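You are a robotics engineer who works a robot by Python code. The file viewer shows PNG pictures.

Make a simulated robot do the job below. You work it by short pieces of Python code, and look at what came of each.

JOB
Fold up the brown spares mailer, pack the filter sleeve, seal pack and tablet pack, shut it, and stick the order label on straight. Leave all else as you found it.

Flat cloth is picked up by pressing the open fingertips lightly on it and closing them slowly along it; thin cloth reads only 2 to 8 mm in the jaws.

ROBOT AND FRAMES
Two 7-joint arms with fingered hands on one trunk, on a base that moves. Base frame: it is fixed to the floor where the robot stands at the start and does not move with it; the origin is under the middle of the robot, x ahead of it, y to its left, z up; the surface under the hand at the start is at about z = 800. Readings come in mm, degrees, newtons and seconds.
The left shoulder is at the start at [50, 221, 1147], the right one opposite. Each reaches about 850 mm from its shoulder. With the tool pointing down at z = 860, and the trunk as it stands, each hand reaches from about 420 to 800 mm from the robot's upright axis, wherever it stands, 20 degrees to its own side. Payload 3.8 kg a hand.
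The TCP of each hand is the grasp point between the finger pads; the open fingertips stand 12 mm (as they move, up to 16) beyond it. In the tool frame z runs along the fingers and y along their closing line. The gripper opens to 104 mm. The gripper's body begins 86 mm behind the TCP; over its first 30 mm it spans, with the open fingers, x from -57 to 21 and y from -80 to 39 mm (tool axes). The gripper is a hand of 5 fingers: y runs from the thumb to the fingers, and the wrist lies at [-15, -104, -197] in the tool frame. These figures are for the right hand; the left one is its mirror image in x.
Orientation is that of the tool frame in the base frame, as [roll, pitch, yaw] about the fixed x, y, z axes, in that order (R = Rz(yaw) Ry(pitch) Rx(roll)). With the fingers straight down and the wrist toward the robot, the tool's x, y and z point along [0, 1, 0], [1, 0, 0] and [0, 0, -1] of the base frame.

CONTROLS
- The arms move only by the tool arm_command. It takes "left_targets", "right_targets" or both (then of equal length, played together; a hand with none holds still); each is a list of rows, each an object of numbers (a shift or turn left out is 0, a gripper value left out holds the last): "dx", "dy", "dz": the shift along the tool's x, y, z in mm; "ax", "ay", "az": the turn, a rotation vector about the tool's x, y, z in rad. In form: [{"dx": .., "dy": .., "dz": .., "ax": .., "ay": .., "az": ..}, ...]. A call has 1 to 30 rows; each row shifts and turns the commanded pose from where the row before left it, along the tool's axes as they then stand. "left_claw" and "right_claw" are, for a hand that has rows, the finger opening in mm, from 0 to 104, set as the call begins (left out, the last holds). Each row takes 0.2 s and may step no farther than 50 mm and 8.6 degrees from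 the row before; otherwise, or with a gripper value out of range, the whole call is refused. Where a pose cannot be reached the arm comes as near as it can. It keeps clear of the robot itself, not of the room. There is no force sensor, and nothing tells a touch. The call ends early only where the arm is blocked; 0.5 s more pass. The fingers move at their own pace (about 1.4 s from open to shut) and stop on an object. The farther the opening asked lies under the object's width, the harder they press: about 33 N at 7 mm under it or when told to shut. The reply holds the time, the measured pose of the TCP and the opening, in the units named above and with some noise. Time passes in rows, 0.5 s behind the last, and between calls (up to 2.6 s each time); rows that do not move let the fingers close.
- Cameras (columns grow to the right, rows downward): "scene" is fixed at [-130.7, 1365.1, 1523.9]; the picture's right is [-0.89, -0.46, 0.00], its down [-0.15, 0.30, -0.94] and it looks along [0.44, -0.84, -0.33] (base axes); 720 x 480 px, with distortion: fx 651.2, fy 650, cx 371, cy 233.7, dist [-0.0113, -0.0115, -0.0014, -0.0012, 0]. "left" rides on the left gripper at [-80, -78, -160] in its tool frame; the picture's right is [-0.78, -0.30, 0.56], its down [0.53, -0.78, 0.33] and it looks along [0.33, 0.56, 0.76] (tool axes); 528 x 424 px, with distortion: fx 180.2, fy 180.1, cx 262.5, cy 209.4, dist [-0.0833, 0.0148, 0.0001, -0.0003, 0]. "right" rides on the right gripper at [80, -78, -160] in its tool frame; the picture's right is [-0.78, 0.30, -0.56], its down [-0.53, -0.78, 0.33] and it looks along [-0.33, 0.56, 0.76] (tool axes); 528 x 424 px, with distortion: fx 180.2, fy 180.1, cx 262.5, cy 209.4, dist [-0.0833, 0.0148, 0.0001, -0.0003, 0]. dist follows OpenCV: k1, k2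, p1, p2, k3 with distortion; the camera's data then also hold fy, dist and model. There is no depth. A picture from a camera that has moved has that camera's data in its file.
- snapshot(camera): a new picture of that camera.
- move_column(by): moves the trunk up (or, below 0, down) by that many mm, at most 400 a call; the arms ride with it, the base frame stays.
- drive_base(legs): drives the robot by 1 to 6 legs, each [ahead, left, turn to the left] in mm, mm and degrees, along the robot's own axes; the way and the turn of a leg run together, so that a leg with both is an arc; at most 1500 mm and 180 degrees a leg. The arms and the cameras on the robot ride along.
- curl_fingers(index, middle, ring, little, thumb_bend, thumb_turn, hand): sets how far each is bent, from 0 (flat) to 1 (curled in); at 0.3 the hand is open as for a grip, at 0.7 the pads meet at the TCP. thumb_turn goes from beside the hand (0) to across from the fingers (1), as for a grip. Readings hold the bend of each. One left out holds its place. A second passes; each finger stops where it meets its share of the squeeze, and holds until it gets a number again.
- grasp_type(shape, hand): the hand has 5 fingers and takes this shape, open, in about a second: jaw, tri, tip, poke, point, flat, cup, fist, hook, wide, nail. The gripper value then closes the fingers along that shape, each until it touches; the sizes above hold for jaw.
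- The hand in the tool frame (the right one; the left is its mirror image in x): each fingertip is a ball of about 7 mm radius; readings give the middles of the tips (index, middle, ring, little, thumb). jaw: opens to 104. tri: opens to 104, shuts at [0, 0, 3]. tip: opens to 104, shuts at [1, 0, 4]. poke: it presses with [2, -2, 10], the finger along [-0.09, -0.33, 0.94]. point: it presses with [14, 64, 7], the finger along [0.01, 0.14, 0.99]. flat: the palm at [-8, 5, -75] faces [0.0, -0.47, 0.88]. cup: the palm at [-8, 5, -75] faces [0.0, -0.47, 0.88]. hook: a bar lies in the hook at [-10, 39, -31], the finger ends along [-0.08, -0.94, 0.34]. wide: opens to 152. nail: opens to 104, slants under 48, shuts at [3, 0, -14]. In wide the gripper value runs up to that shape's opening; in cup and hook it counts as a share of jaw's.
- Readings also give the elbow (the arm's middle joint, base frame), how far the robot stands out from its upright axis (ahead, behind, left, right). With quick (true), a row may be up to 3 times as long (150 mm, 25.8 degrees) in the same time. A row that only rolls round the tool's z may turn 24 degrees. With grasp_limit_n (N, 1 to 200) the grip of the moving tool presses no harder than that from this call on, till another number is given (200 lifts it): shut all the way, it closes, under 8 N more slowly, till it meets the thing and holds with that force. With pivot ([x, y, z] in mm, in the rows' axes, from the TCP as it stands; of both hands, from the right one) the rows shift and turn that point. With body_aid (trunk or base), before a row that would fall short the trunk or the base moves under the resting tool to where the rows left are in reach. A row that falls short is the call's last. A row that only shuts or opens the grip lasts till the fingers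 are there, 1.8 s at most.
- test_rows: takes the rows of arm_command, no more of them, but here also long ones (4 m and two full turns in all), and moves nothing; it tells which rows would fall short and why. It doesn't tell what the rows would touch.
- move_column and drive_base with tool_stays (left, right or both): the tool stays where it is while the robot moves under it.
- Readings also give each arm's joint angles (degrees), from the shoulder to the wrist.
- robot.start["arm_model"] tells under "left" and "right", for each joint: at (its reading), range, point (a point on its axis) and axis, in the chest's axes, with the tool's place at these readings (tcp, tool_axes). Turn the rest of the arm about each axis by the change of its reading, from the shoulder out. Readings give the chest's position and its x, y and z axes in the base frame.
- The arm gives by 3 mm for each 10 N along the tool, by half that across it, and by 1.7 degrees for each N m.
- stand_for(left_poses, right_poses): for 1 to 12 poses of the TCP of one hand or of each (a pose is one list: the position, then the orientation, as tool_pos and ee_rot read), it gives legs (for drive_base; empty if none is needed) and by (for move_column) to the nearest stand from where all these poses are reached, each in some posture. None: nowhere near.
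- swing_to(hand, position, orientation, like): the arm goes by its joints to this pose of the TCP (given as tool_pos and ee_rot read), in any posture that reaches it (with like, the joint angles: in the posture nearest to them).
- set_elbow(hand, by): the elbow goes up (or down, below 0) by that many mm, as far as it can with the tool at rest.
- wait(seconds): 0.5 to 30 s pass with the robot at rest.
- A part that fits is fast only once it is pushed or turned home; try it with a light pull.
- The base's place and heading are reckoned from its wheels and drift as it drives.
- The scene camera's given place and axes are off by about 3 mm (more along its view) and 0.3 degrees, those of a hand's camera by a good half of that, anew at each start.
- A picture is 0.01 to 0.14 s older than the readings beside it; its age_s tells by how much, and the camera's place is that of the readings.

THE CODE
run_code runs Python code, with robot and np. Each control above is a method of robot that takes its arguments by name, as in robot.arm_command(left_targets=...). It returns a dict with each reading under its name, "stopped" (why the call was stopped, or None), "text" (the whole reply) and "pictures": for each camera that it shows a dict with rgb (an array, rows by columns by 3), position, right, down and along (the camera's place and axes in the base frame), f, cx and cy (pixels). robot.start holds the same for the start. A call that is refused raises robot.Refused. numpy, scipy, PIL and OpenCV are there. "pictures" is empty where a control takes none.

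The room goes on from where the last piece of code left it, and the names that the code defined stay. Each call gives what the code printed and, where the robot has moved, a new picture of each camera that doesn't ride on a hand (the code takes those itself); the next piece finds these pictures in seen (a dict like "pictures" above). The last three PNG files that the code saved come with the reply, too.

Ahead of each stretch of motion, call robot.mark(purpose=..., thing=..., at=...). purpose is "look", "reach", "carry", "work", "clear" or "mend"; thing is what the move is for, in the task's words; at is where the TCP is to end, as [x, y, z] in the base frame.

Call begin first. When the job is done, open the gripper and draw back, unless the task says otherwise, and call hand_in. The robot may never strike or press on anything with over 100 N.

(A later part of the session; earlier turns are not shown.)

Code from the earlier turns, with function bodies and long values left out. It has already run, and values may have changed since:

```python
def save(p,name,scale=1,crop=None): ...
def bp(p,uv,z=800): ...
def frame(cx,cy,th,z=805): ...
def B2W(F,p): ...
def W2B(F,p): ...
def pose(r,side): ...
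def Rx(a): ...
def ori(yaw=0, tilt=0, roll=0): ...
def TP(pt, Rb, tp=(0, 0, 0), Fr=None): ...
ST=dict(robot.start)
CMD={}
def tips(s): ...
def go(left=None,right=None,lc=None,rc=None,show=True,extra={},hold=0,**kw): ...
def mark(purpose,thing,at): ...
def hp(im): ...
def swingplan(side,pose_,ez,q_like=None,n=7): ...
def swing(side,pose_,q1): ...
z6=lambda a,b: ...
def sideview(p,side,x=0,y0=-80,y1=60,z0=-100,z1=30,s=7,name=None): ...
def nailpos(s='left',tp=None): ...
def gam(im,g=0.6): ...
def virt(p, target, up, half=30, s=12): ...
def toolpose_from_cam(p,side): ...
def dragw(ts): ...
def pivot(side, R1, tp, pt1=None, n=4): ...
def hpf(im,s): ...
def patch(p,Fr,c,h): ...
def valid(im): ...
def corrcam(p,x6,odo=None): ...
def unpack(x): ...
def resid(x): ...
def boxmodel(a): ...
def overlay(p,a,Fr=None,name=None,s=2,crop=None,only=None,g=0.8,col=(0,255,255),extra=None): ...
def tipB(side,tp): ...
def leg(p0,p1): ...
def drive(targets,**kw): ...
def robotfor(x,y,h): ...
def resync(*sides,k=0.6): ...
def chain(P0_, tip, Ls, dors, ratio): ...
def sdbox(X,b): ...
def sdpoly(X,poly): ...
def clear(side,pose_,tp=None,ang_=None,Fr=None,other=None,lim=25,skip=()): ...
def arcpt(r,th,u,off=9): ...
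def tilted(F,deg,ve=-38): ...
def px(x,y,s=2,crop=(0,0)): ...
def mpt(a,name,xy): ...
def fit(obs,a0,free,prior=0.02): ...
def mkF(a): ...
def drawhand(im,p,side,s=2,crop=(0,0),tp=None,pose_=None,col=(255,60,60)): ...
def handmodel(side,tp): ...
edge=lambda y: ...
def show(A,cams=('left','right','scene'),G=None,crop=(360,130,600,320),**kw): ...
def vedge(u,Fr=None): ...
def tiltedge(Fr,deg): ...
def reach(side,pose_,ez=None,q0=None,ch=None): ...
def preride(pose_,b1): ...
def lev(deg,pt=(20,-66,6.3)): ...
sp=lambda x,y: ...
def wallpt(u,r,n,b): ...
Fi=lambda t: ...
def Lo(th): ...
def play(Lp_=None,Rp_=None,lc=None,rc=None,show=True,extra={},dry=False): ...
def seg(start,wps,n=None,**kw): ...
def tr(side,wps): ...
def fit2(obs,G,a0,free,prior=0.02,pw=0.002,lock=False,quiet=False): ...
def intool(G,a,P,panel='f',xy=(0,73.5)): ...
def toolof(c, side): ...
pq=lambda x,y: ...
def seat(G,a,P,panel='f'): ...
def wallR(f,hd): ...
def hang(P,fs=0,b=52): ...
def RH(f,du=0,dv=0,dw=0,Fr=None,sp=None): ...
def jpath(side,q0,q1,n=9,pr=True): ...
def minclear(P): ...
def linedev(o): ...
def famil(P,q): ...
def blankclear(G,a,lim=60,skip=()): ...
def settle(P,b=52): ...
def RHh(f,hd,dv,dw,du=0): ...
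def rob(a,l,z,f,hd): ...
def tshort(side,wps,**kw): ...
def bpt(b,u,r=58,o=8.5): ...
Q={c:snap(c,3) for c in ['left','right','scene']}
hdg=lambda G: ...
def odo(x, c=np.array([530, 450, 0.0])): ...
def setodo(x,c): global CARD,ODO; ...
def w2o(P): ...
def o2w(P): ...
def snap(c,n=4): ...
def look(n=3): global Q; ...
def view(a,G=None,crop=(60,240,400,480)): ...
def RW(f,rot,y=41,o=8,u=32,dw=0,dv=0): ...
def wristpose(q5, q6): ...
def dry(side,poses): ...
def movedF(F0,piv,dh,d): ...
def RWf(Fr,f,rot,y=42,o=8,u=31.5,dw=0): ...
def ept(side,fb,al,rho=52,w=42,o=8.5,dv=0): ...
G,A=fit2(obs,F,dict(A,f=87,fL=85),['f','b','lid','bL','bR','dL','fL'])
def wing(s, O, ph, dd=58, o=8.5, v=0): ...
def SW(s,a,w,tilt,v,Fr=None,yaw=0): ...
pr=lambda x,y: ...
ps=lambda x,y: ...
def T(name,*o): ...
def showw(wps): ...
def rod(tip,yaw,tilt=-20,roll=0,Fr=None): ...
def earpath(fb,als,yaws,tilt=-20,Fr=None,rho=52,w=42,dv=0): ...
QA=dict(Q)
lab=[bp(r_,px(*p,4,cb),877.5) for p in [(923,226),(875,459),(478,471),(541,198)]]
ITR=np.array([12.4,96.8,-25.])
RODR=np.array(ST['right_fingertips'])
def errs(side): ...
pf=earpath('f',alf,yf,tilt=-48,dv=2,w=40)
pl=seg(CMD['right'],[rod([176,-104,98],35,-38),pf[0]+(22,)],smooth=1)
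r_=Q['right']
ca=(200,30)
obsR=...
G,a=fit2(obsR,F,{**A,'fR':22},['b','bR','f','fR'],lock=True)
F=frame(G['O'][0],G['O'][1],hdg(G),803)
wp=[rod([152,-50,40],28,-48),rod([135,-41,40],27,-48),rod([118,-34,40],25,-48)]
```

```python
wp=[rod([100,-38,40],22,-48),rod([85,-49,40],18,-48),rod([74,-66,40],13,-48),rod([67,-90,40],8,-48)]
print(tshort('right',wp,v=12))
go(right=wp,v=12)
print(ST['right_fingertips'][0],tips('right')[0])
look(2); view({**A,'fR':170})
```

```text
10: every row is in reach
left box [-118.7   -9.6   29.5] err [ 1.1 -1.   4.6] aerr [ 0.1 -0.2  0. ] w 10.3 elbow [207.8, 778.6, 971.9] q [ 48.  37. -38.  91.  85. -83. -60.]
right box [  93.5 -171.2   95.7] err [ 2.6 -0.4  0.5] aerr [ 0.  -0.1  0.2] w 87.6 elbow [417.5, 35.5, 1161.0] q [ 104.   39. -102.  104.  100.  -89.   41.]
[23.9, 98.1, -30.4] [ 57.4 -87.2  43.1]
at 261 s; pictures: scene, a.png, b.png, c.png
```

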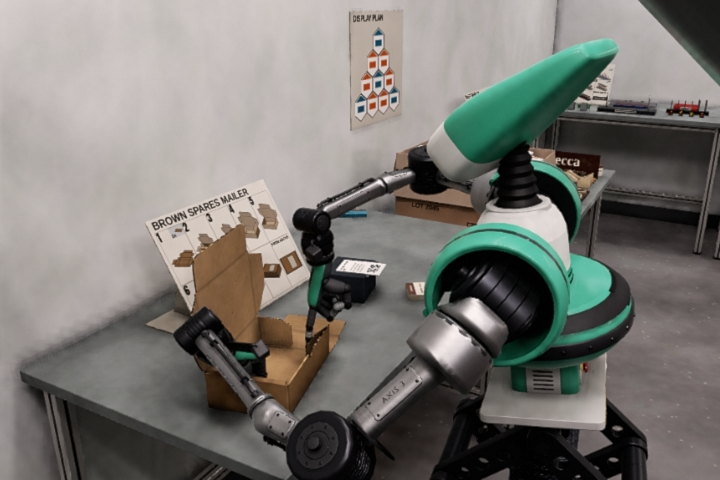

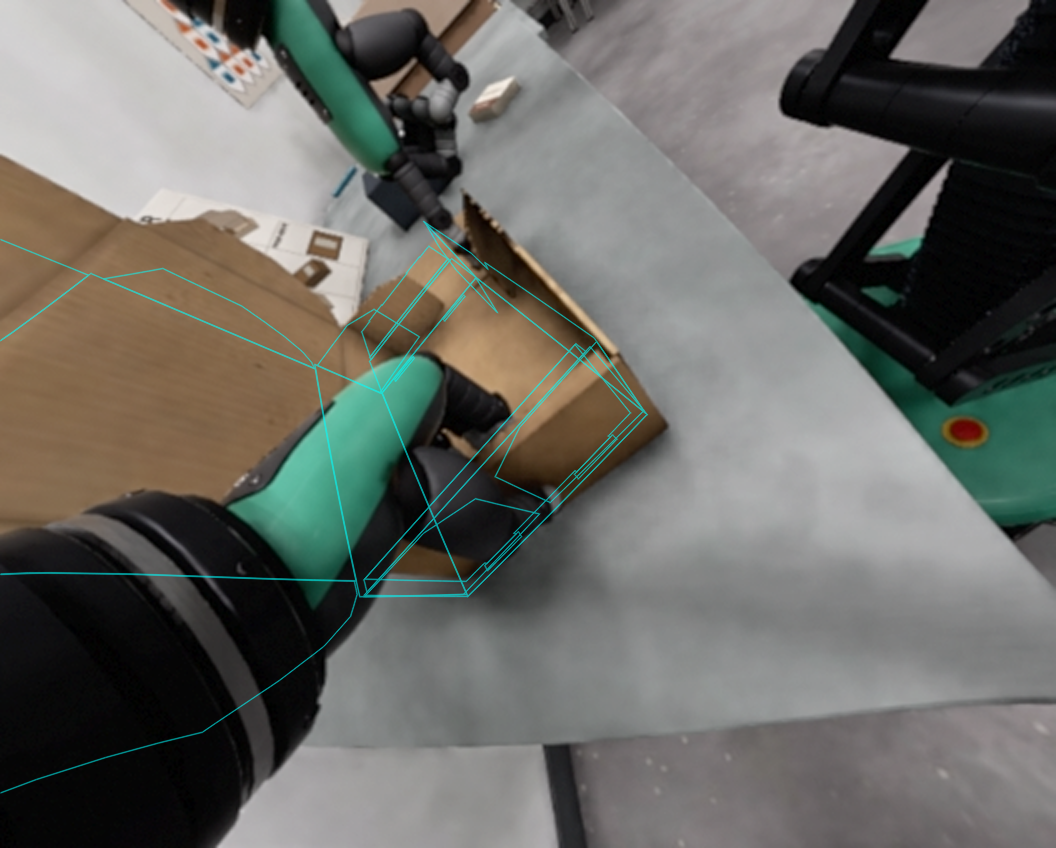

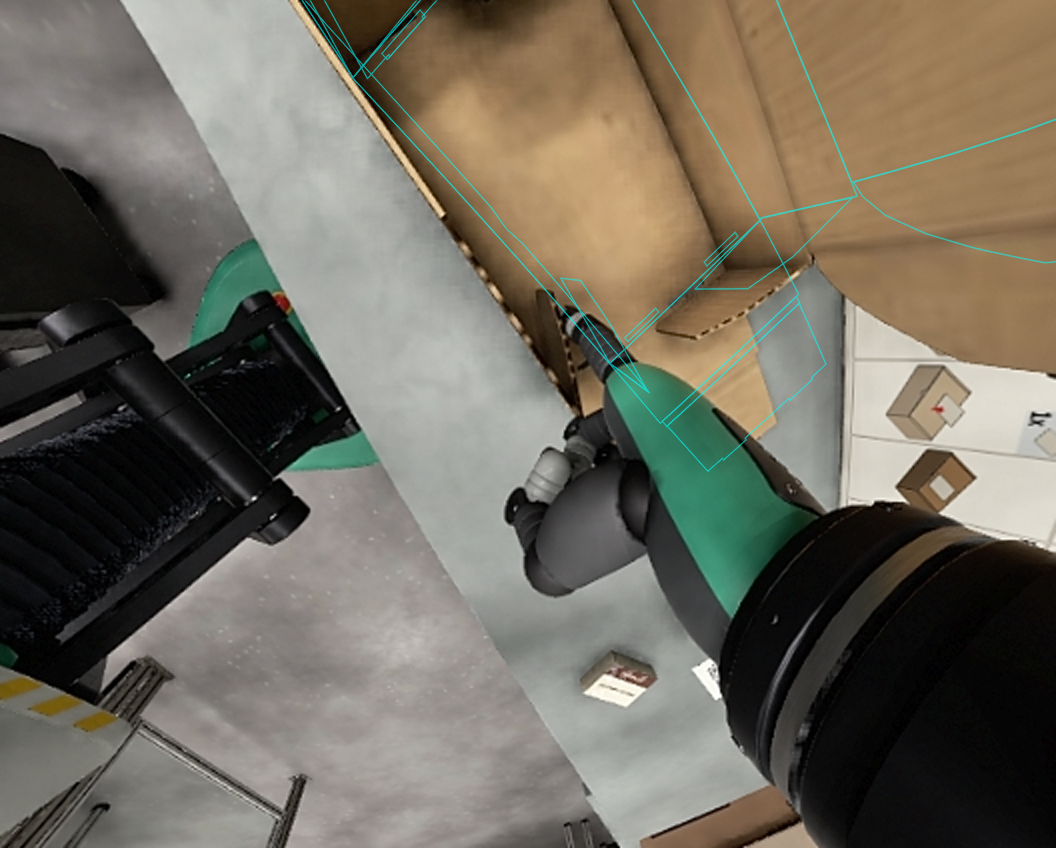

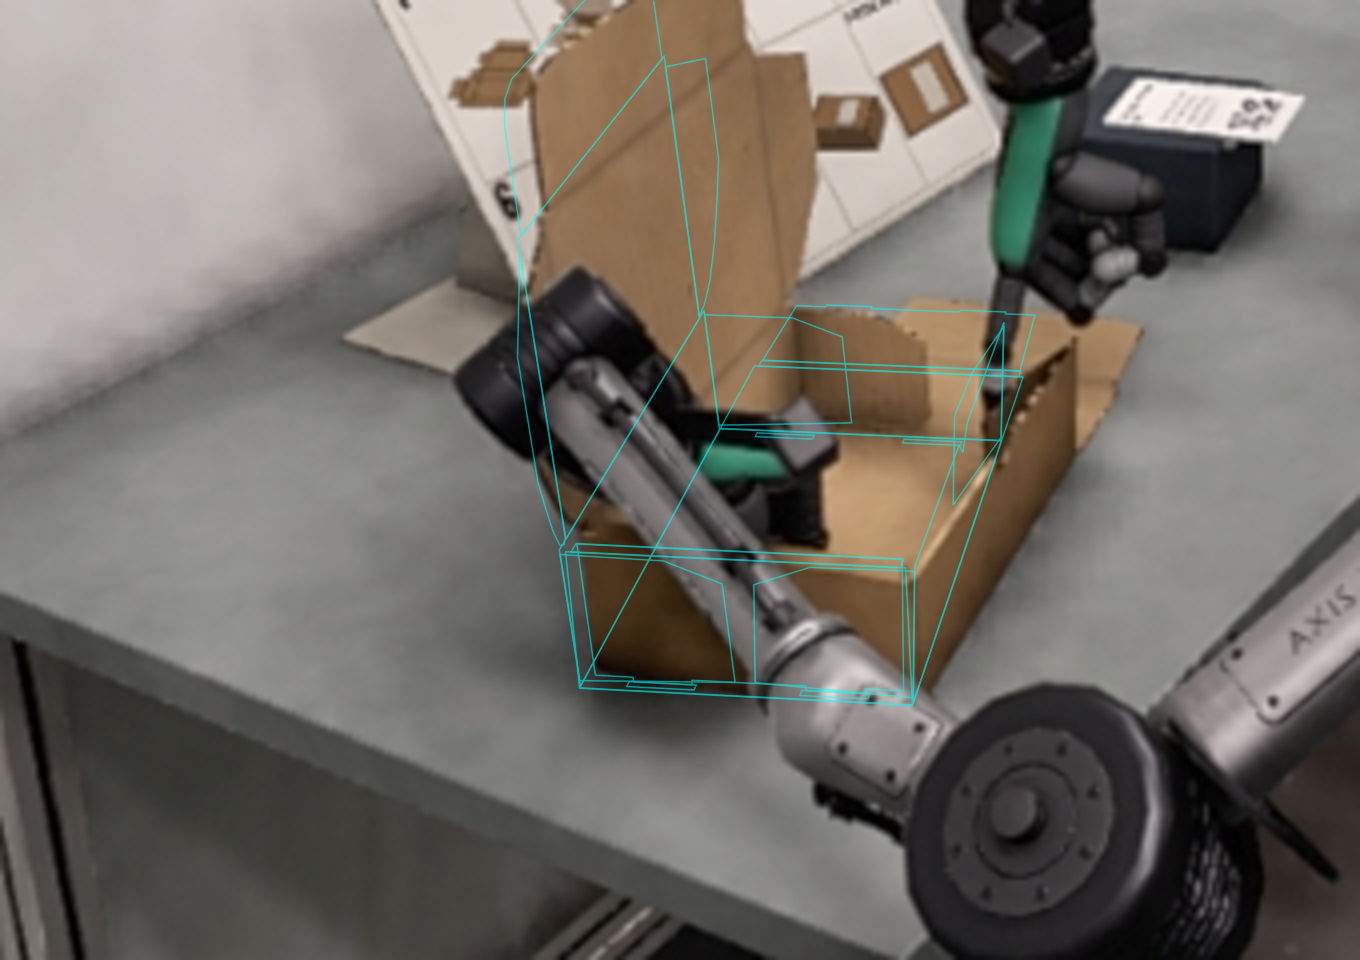

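```python
save(gam(Q['right']['rgb'],0.7),'a.png',5,(160,0,430,240)); save(gam(Q['left']['rgb'],0.7),'b.png',5,(150,70,350,310))
```

```text
at 261 s; pictures: a.png, b.png
```

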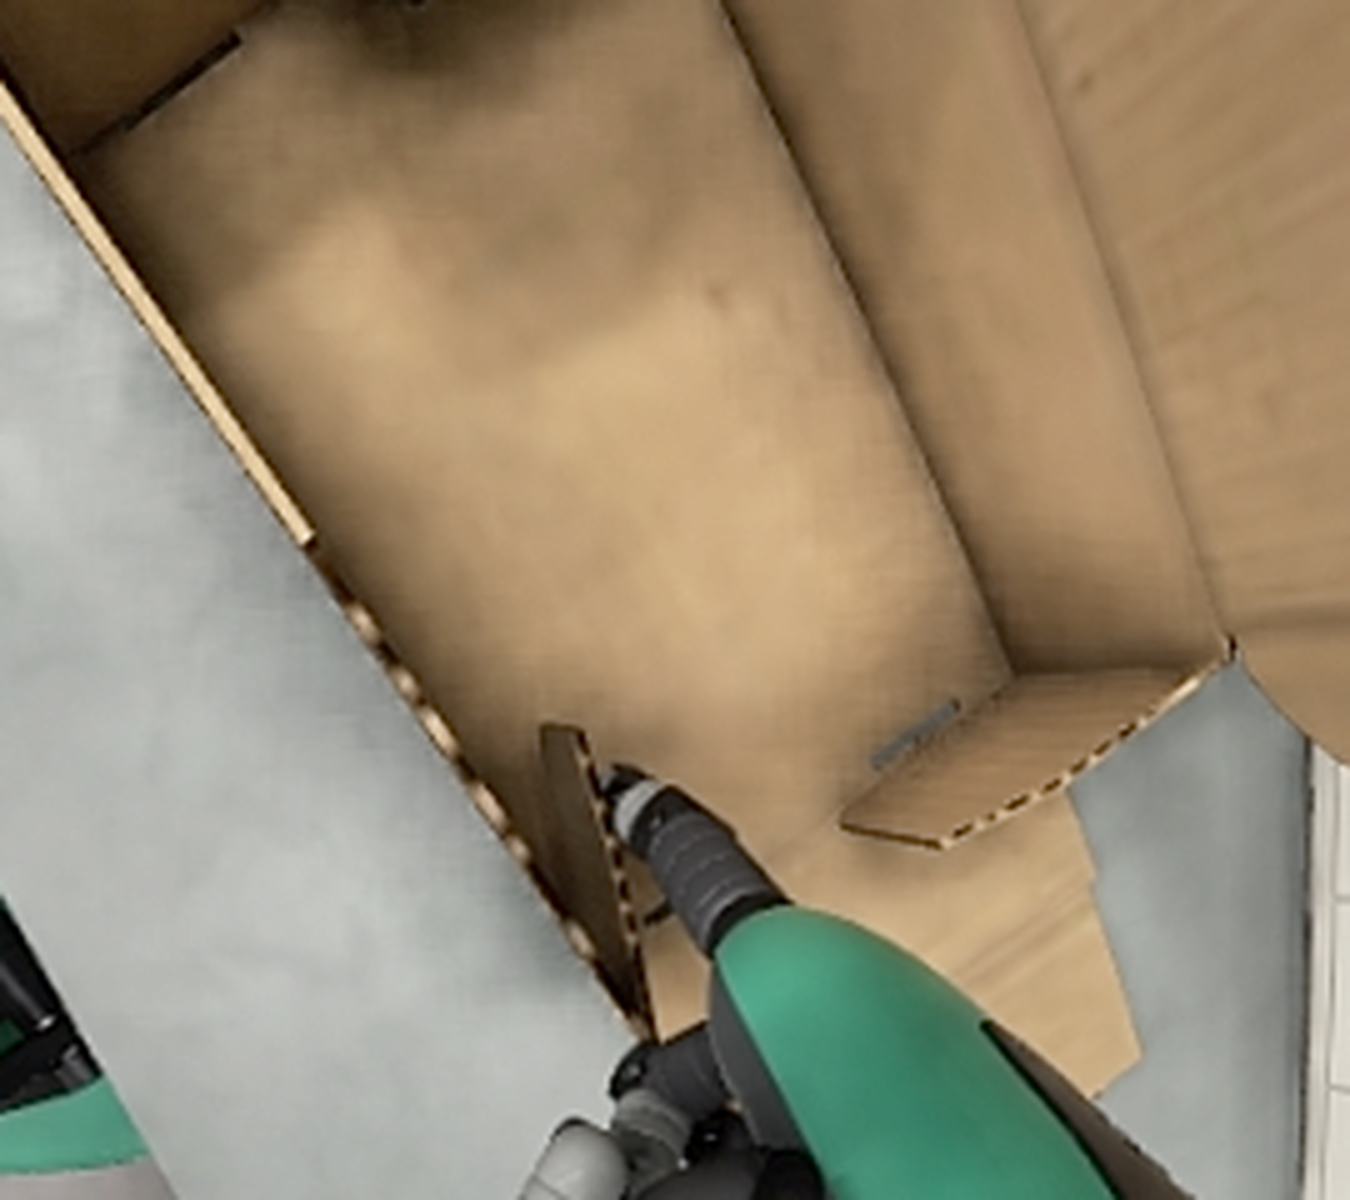

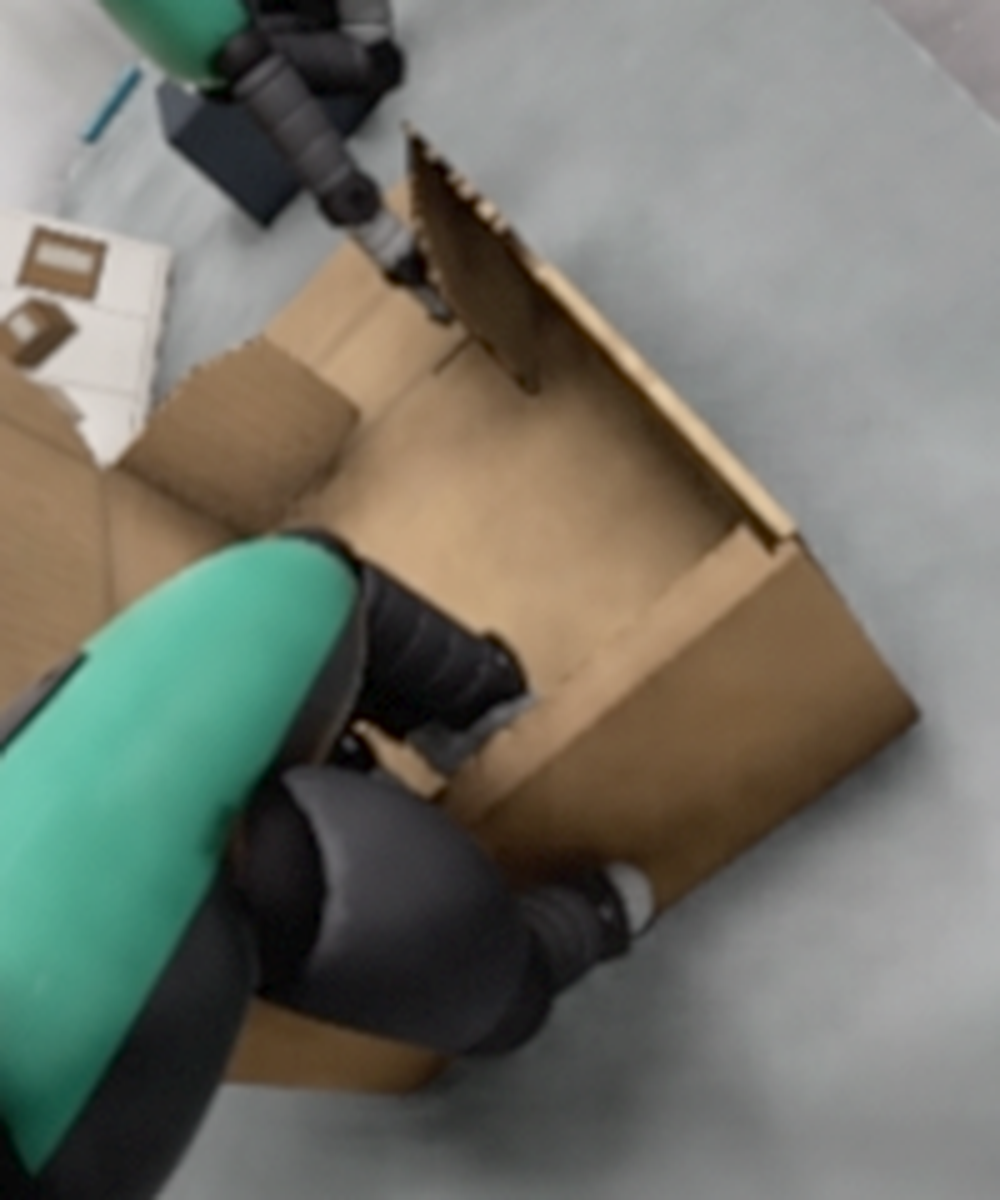

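```python
r_=Q['right']; ca=(160,0)
obsR=[(r_,px(874,768,5,ca),'base',(116.5,25)),(r_,px(958,704,5,ca),'base',(116.5,57)),(r_,px(1140,1056,5,ca),'iR',(73,71)),(r_,px(1015,675,5,ca),'base',(120,78.5)),(r_,px(1226,655,5,ca),'b',(120,73.5)),(r_,px(841,825,5,ca),'bR',(3,74)),(r_,px(940,846,5,ca),'bR',(56,74)),(r_,px(648,1040,5,ca),'f',(120,73.5)),(r_,px(581,730,5,ca),'fR',(56,74)),(r_,px(543,726,5,ca),'fR',(3,74)),(r_,px(310,541,5,ca),'f',(-11,73.5)),(r_,px(238,37,5,ca),'base',(-116.5,-25)),(r_,px(125,125,5,ca),'base',(-116.5,-57))]
G,a=fit2(obsR,F,{**A,'fR':155},['b','bR','f','fR'],lock=True); print(hdg(G))
F=frame(G['O'][0],G['O'][1],hdg(G),803); A.update(a)
t0=W2B(F,CMD['right'][0]+CMD['right'][1]@ITR); print(t0,tips('right')[0])
Rb=F['R'].T@CMD['right'][1]
wp=[TP(t0+[-7,-18,0],Rb,ITR),TP(t0+[-13,-37,0],Rb,ITR)]
go(right=wp,v=10)
print(ST['right_fingertips'][0],tips('right')[0])
look(2); view({**A,'fR':175})
```

```text
O [558.3 460.4 803. ] rot [-0.1 -0.1 -9.2] {'b': 87.7, 'bR': 86.6, 'f': 87.9, 'fR': 159.9} res [-1.1 -1.1 -0.9 -0.2 -0.2 -1.2 -0.2 -0.3  0.1  1.1 -1.2 -0.1  0.8  0.1  3.   3.5 -0.   0.8  0.2 -0.3 -0.3 -0.5  0.1 -0.   0.4 -0.2]
15.610583073658665
[ 76.7 -55.9  40. ] [ 66.7 -54.7  43.1]
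left box [-118.3   -6.    29.5] err [ 2.5 -0.6  4.6] aerr [ 0.2 -0.2 -0.6] w 10.7 elbow [210.4, 777.2, 971.3] q [ 47.  37. -38.  91.  85. -83. -60.]
right box [ 101.2 -167.6   96. ] err [1.  1.3 0.8] aerr [ 0.3  0.1 -0. ] w 81.1 elbow [414.9, 30.8, 1165.9] q [ 105.   40. -103.  112.   99.  -87.   47.]
[7.6, 92.1, -19.6] [ 71.3 -96.7  41.1]
at 263 s; pictures: scene, a.png, b.png, c.png
```

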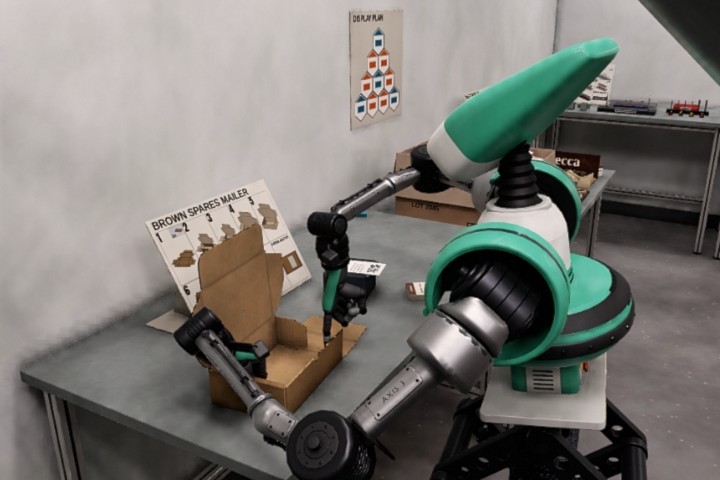

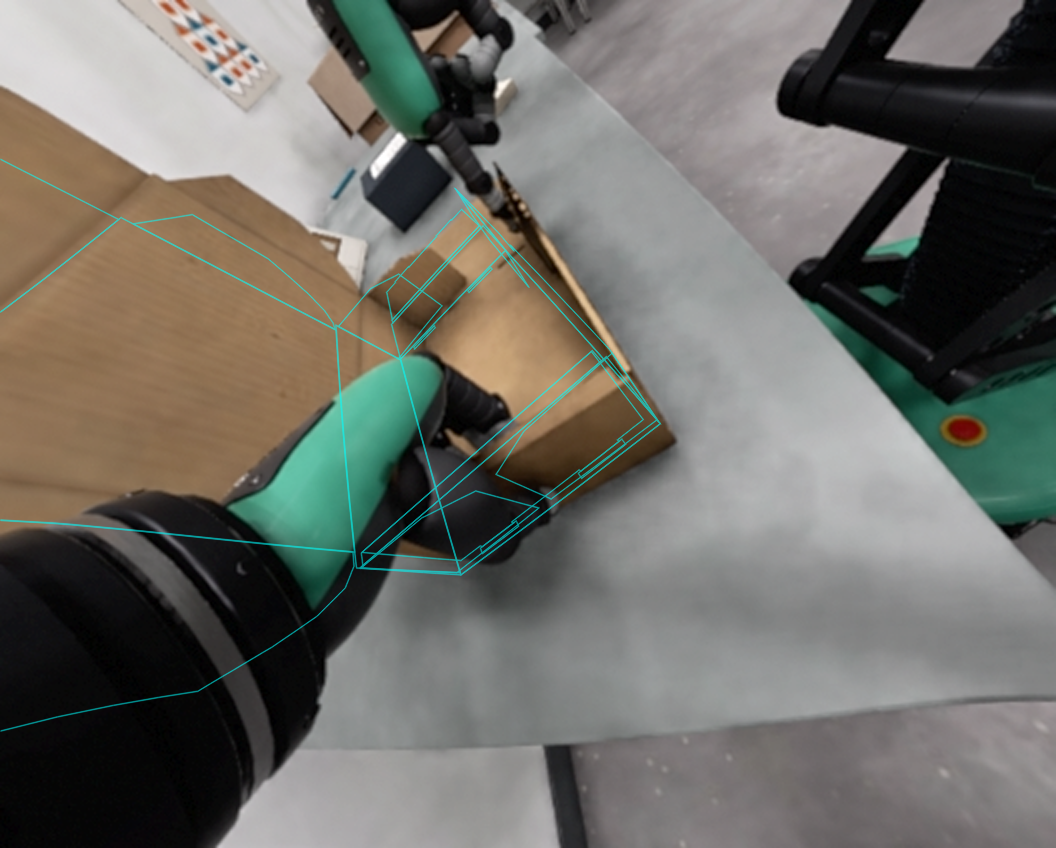

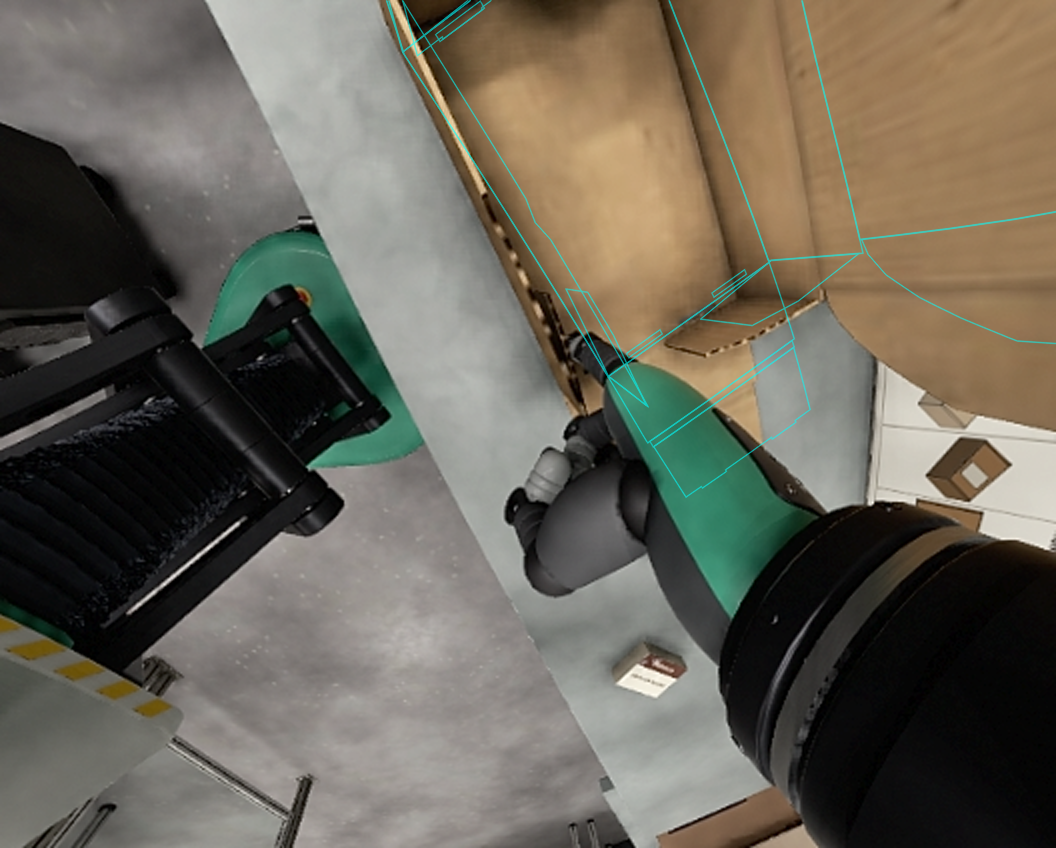

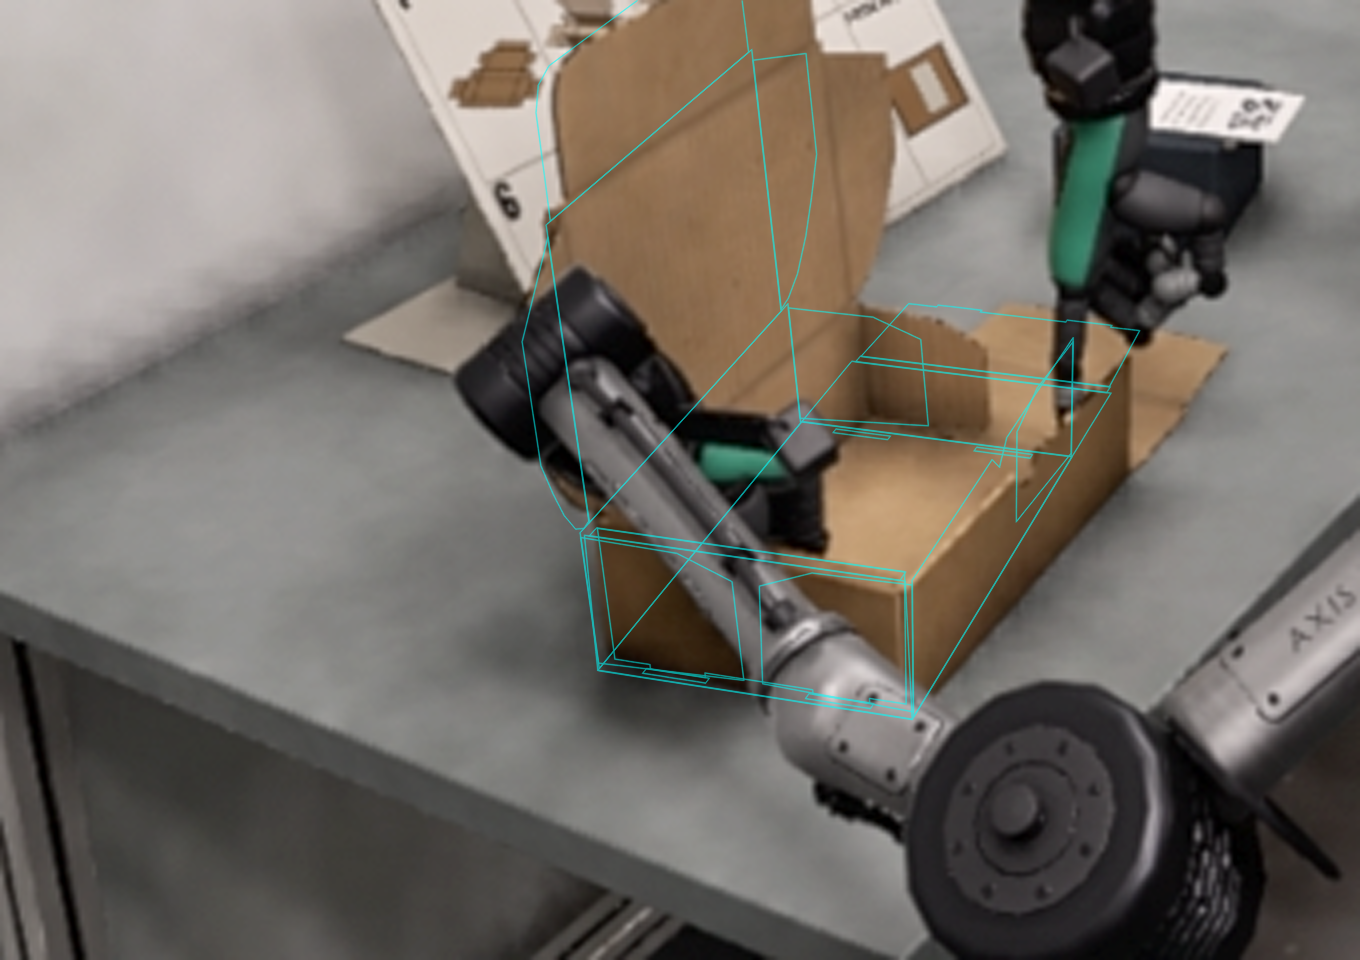

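```python
F=movedF(F,np.array([-119,-6,0.]),-6.5,(0,0)); print(F['O'],hdg(F)); A.update(fR=88)
t0=W2B(F,CMD['right'][0]+CMD['right'][1]@ITR); print(t0)
back=[rod([78,-55,41],24,-48)+(14,),rod([98,-38,42],28,-47)+(14,),rod([124,-32,44],32,-45)+(14,),rod([160,-45,55],36,-40),rod([215,-90,70],38,-28),rod([262,-128,62],40,-14)]
pl=seg(CMD['right'],back,smooth=1)
for p in pl[4:]: print(W2B(F,p[0]+p[1]@ITR).round(),clear('right',p,RODR,A,F,lim=20))
print(dry('right',pl),reach('right',pl[-1]))
```

```text
[545.3 456.9 803. ] 9.110583073658665
[ 72.3 -71.7  40. ]
[107. -36.  43.] fR:index 4
[119. -35.  44.] fR:index -9
[137. -38.  48.] fR:index 7
[160. -49.  54.] 
[185. -65.  62.] 
[208. -84.  66.] 
[ 230. -102.   66.] 
[ 248. -117.   66.] 
[ 262. -128.   62.] 
every row is in reach q [ 83 113 -92 141  86 -53 -11] e 0/0 el [ 120. -139. 1166.]
at 263 s; pictures: scene
```

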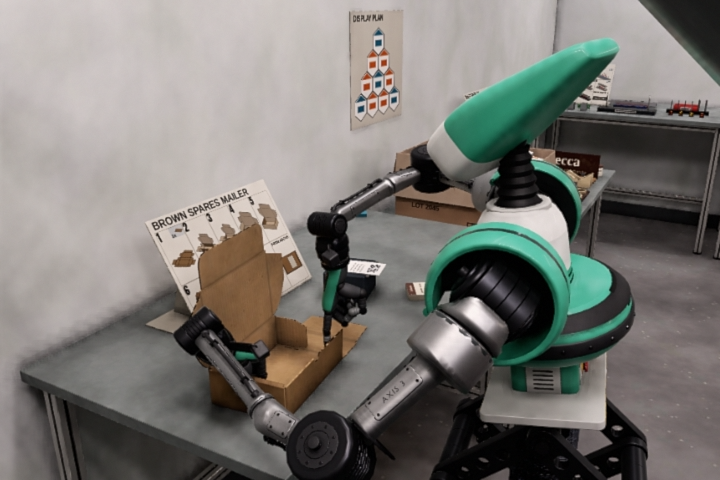

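```python
def tilted(Fr,tau,piv=(0,81,-2.5)):
    Rb=Rx(-tau); piv=np.array(piv,float); return dict(O=B2W(Fr,piv-Rb@piv),R=Fr['R']@Rb)
def carried(pose_,F0,F1):
    M=F1['R']@F0['R'].T; return F1['O']+M@(pose_[0]-F0['O']),M@pose_[1]
MCP=np.array([12,27,-77.])
def wingrod(Fr,tau,O,ph,dd,v,yaw,tilt,gap=0):
    Ft=tilted(Fr,tau); Rw=Fr['R']@ori(yaw,tilt); poly=boxmodel({'sR':O,'rR':ph})[0]['iR']
    ts=np.linspace(0,1,14); rad=7.2+2.5*ts
    for o in np.arange(6,60,0.5):
        tip=B2W(Ft,wing(1,O,ph,dd,o,v)); X=W2B(Ft,tip+np.outer(ts,Rw@(MCP-ITR)))
        t2=np.radians(O+ph); n=np.array([np.sin(t2),0,-np.cos(t2)]); X=X-1.2*n
        side=(X-poly[0])@n; d=sdpoly(X,poly)
        inside=np.abs(d-np.abs(side))<1e-6
        if np.all(d-rad-1.2>=gap) and not np.any(inside&(side<0)): break
    return (tip-Rw@ITR,Rw),o
KEYS=[(27,0,0,50,-42,66,-6),(27,10,1,50,-42,66,-4),(19,23,5,50,-41,66,0),(9,37,10,50,-40,68,0),(0,52,16,50,-38,70,0),(0,70,25,52,-36,74,0),(0,88,35,54,-34,78,-4),(0,91,62,54,-32,80,-12),(0,91,90,54,-30,80,-22),(0,91,112,54,-30,80,-30)]
Lc0=CMD['left']
for k in KEYS:
    p,o=wingrod(F,*k); Ft=tilted(F,k[0]); aa={**A,'sR':k[1],'rR':k[2]}
    print(k[:3],'o',o,W2B(F,p[0]+p[1]@ITR).round(),reach('right',p,1120),clear('right',p,RODR,aa,Ft,lim=22))
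for tau in (0,27): print(reach('left',carried(Lc0,F,tilted(F,tau))),blankclear(tilted(F,tau),A,80,('table',)))
print(tilted(F,27)['O'],B2W(tilted(F,27),[200,-78,0]))
```

```text
(27, 0, 0) o 32.5 [245. -42.  27.] q [ 59  86 -70 108 107 -52 -54] e 0/0 el [ 246. -124. 1122.] iR:index 1
(27, 10, 1) o 23.0 [247. -28.  55.] q [ 58  85 -64 106 110 -55 -55] e 0/0 el [ 248. -123. 1122.] iR:index 1
(19, 23, 5) o 13.0 [239. -20.  78.] q [ 54  85 -59 106 114 -54 -57] e 0/0 el [ 247. -123. 1122.] iR:index 1
(9, 37, 10) o 10.5 [222. -27.  92.] q [ 56  85 -58 108 113 -56 -55] e 0/0 el [ 250. -122. 1122.] iR:index 1
(0, 52, 16) o 11.0 [196. -38. 100.] q [ 59  84 -61 112 111 -57 -52] e 0/0 el [ 253. -121. 1121.] iR:index 1
(0, 70, 25) o 11.5 [154. -36. 122.] q [ 76  79 -74 113 110 -59 -47] e 0/0 el [ 281. -109. 1120.] iR:index 1
(0, 88, 35) o 12.0 [105. -34. 125.] q [ 85  70 -80 112 105 -63 -40] e 0/0 el [ 322.  -83. 1120.] iR:index 2
(0, 91, 62) o 13.5 [ 78. -32. 110.] q [ 88  61 -82 110  98 -69 -32] e 0/0 el [ 357.  -53. 1120.] iR:index 2
(0, 91, 90) o 15.0 [ 66. -30.  88.] q [ 90  52 -84 107  92 -78 -25] e 0/0 el [ 386.  -20. 1120.] iR:index 3
(0, 91, 112) o 15.5 [ 64. -30.  67.] q [ 91  46 -86 104  88 -84 -21] e 0/0 el [ 403.    6. 1120.] sR:middle 22 | rR:middle 20 | iR:index 3,middle 20
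q [ 48  37 -39  91  85 -82 -60] e 0/0 el [208. 779. 971.] {}
q [  60   11  -19   53   69 -115  -59] e 0/0 el [301. 679. 990.] {}
[555.1 458.4 839.5] [518.2 250.  874.9]
at 263 s; pictures: none, as the robot has not moved
```

```python
back=[rod([78,-55,41],24,-48)+(14,),rod([98,-38,42],28,-47)+(14,),rod([124,-32,44],32,-45)+(14,),rod([165,-35,55],42,-38),rod([240,-50,62],56,-22),rod([305,-70,42],66,-9)]
pl=seg(CMD['right'],back,smooth=1)
for p in pl[6:]: print(W2B(F,p[0]+p[1]@ITR).round(),clear('right',p,RODR,A,F,lim=30))
t=dry('right',pl); print(t,reach('right',pl[-1]))
assert 'every' in t
mark('reach','brown spares mailer: right side wall',wingrod(F,24,0,0,52,-46,66,-6)[0][0])
play(None,pl)
look(3); view(A); save(gam(Q['left']['rgb'],0.7),'a.png',5,(150,70,350,310))
```

```text
[135. -33.  46.] fR:index 4
[154. -34.  51.] fR:index 23
[175. -37.  55.] 
[197. -40.  58.] 
[219. -45.  60.] 
[242. -51.  59.] 
[267. -58.  54.] 
[288. -66.  48.] disp:little 17,ring 29 | label:little 18,ring 21
[305. -70.  42.] disp:little 11,ring 23,palm 24 | label:little -1,ring 7,middle 24
every row is in reach q [ 33  96 -45 108 116 -53 -63] e 0/0 el [ 217. -132. 1164.]
left box [-118.4   -5.5   29.4] err [2.4 0.1 4.5] aerr [ 0.3 -0.2 -0.6] w 11.0 elbow [206.9, 781.1, 966.7] q [ 48.  37. -38.  92.  85. -84. -60.]
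right box [402.1 -98.9  35.5] err [1.1 0.2 3. ] aerr [ 0.3  0.1 -0. ] w 84.1 elbow [203.2, -137.0, 1135.4] q [  96.   96. -103.  109.  110.  -59.  -60.]
at 266 s; pictures: scene, b.png, c.png, a.png
```

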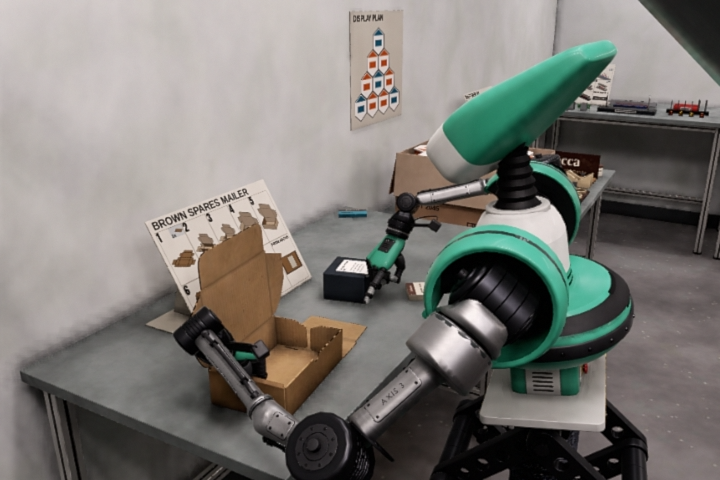

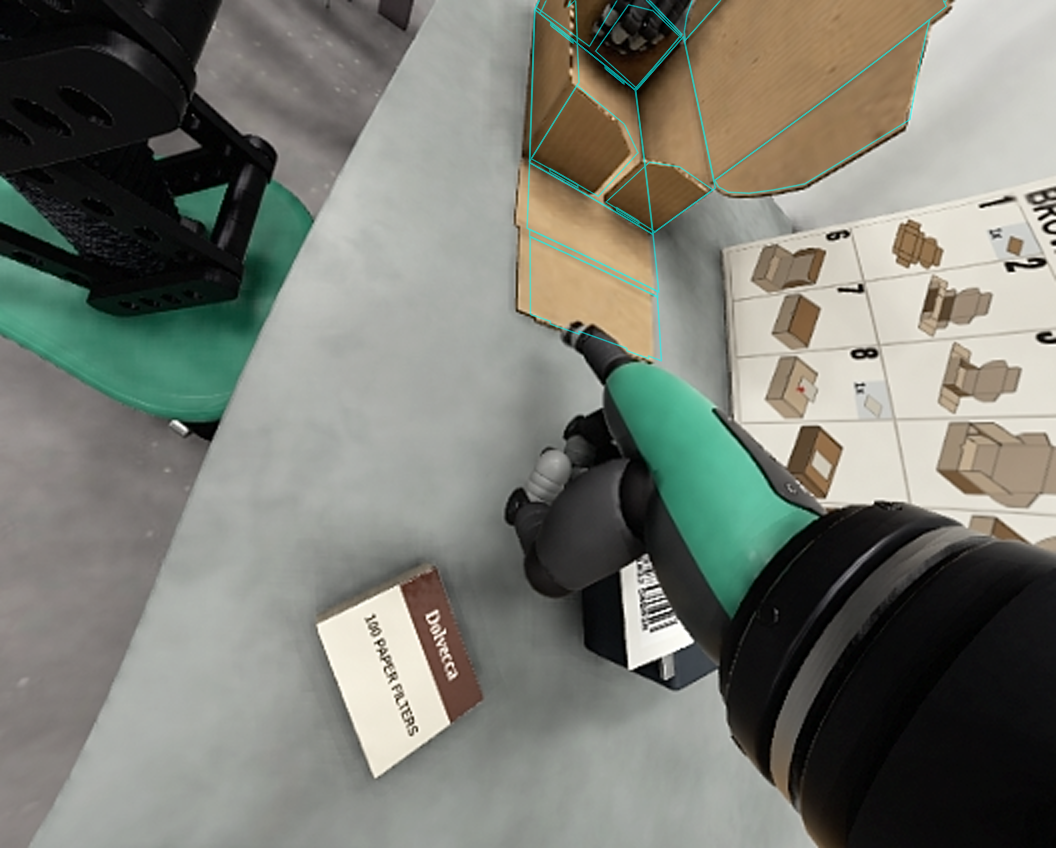

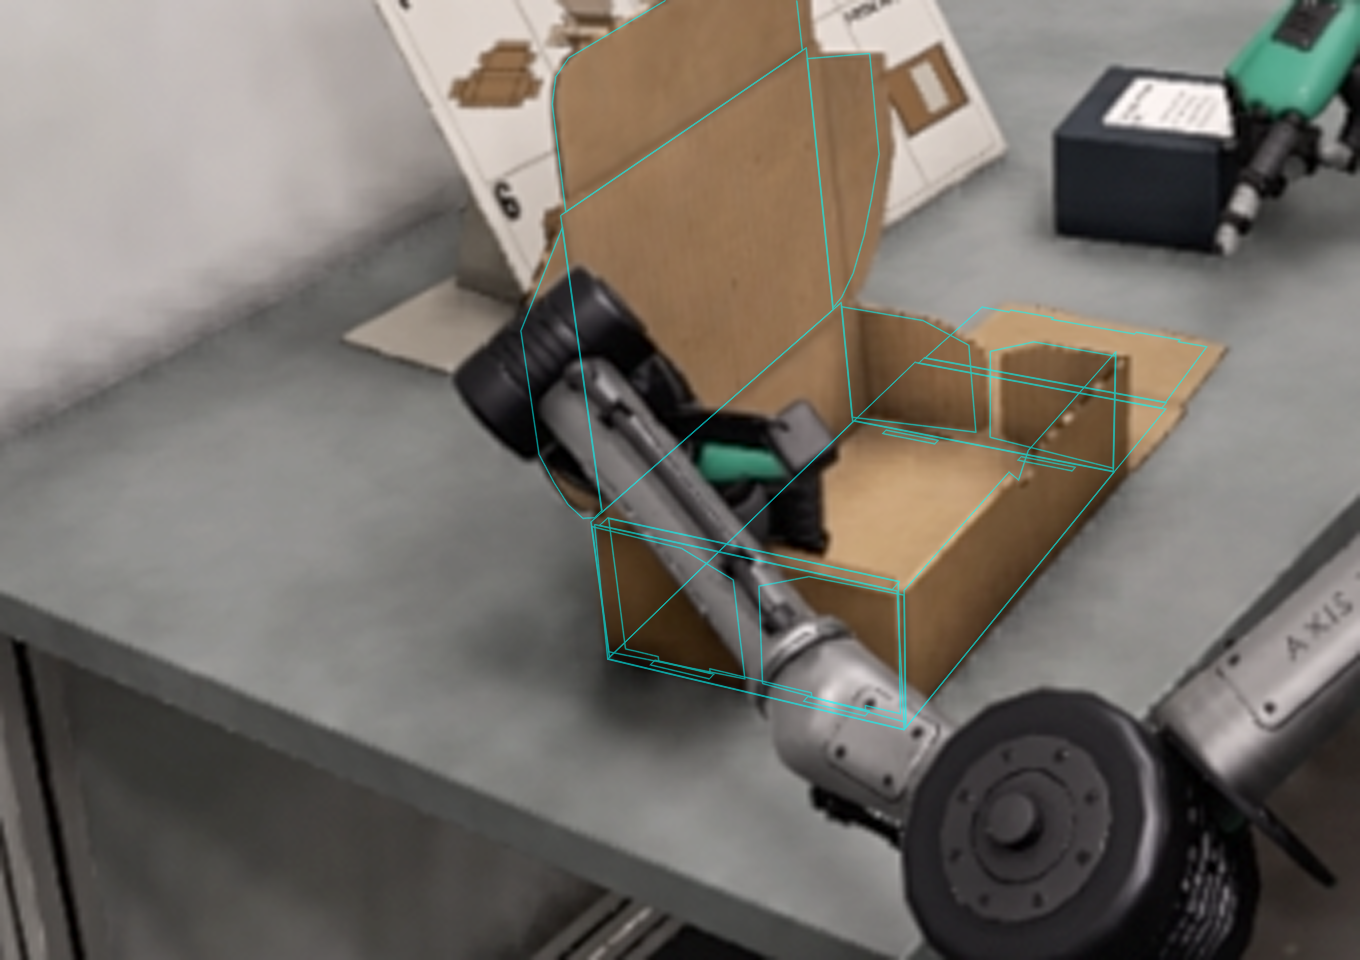

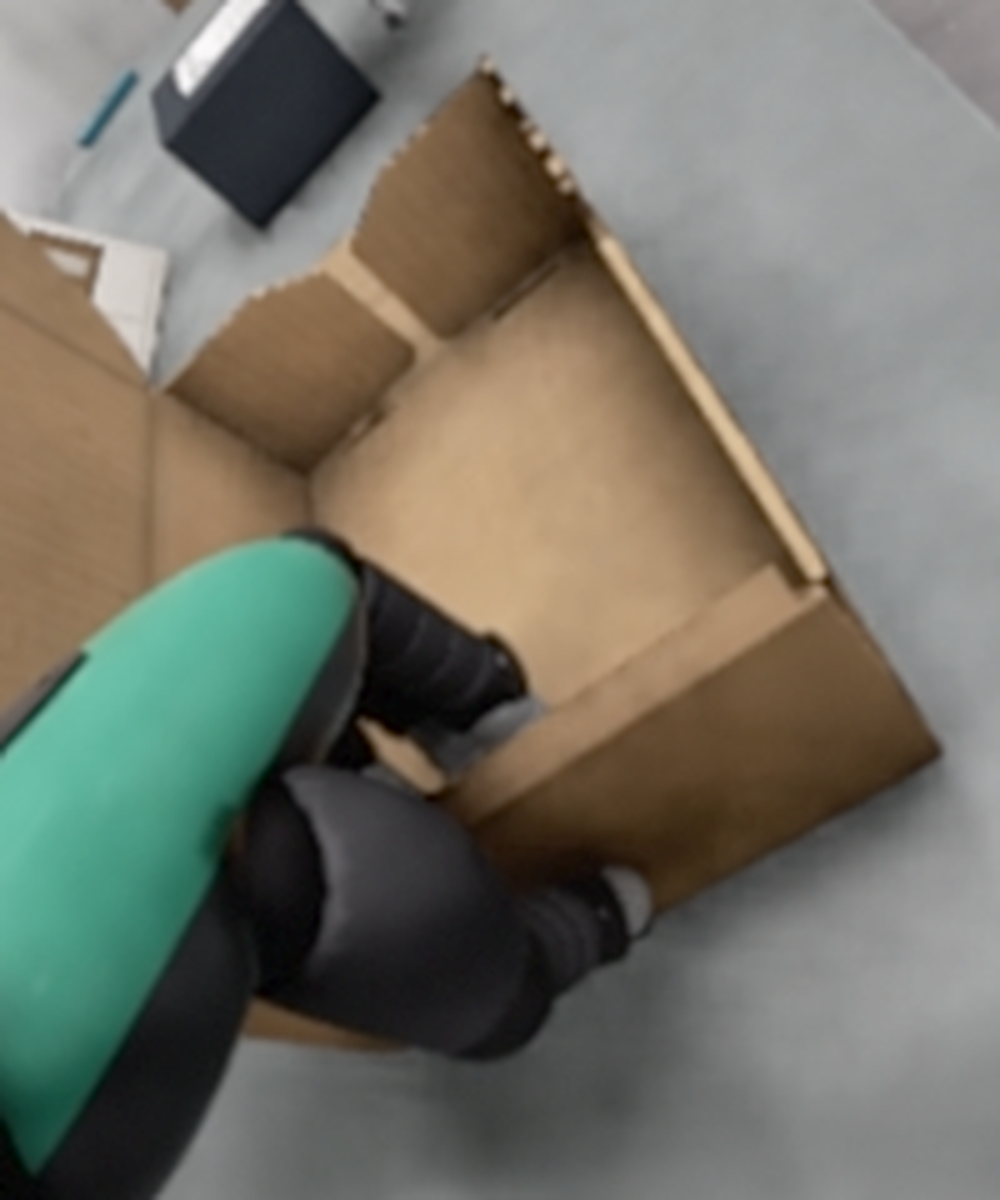

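```python
a=gam(QA['scene']['rgb'],0.7)[235:315,310:410]; b=gam(Q['scene']['rgb'],0.7)[235:315,310:410]
save(np.hstack([a,b]),'a.png',7)
save(gam(Q['left']['rgb'],0.7),'b.png',8,(165,0,275,125))
save(gam(Q['right']['rgb'],0.7),'c.png',6,(240,0,420,200))
p,R=pose(ST,'right'); print((p+np.array(ST['right_fingertips'])@R.T).round())
names,pts,rad=handmodel('right',RODR); X=p+pts@R.T
labP=np.array([x[0] for x in lab]); d=sdpoly(X,labP)-rad; i=np.argsort(d)[:4]; print(names[i],d[i],X[i].round())
```

```text
[[525. 143. 848.]
 [520.  46. 886.]
 [536.  40. 894.]
 [547.  35. 900.]
 [506.  51. 878.]]
['little' 'little' 'little' 'little'] [-2.1  1.1  1.1  1.5] [[551.  46. 883.]
 [546.  37. 887.]
 [546.  37. 887.]
 [555.  54. 880.]]
at 266 s; pictures: a.png, b.png, c.png
```

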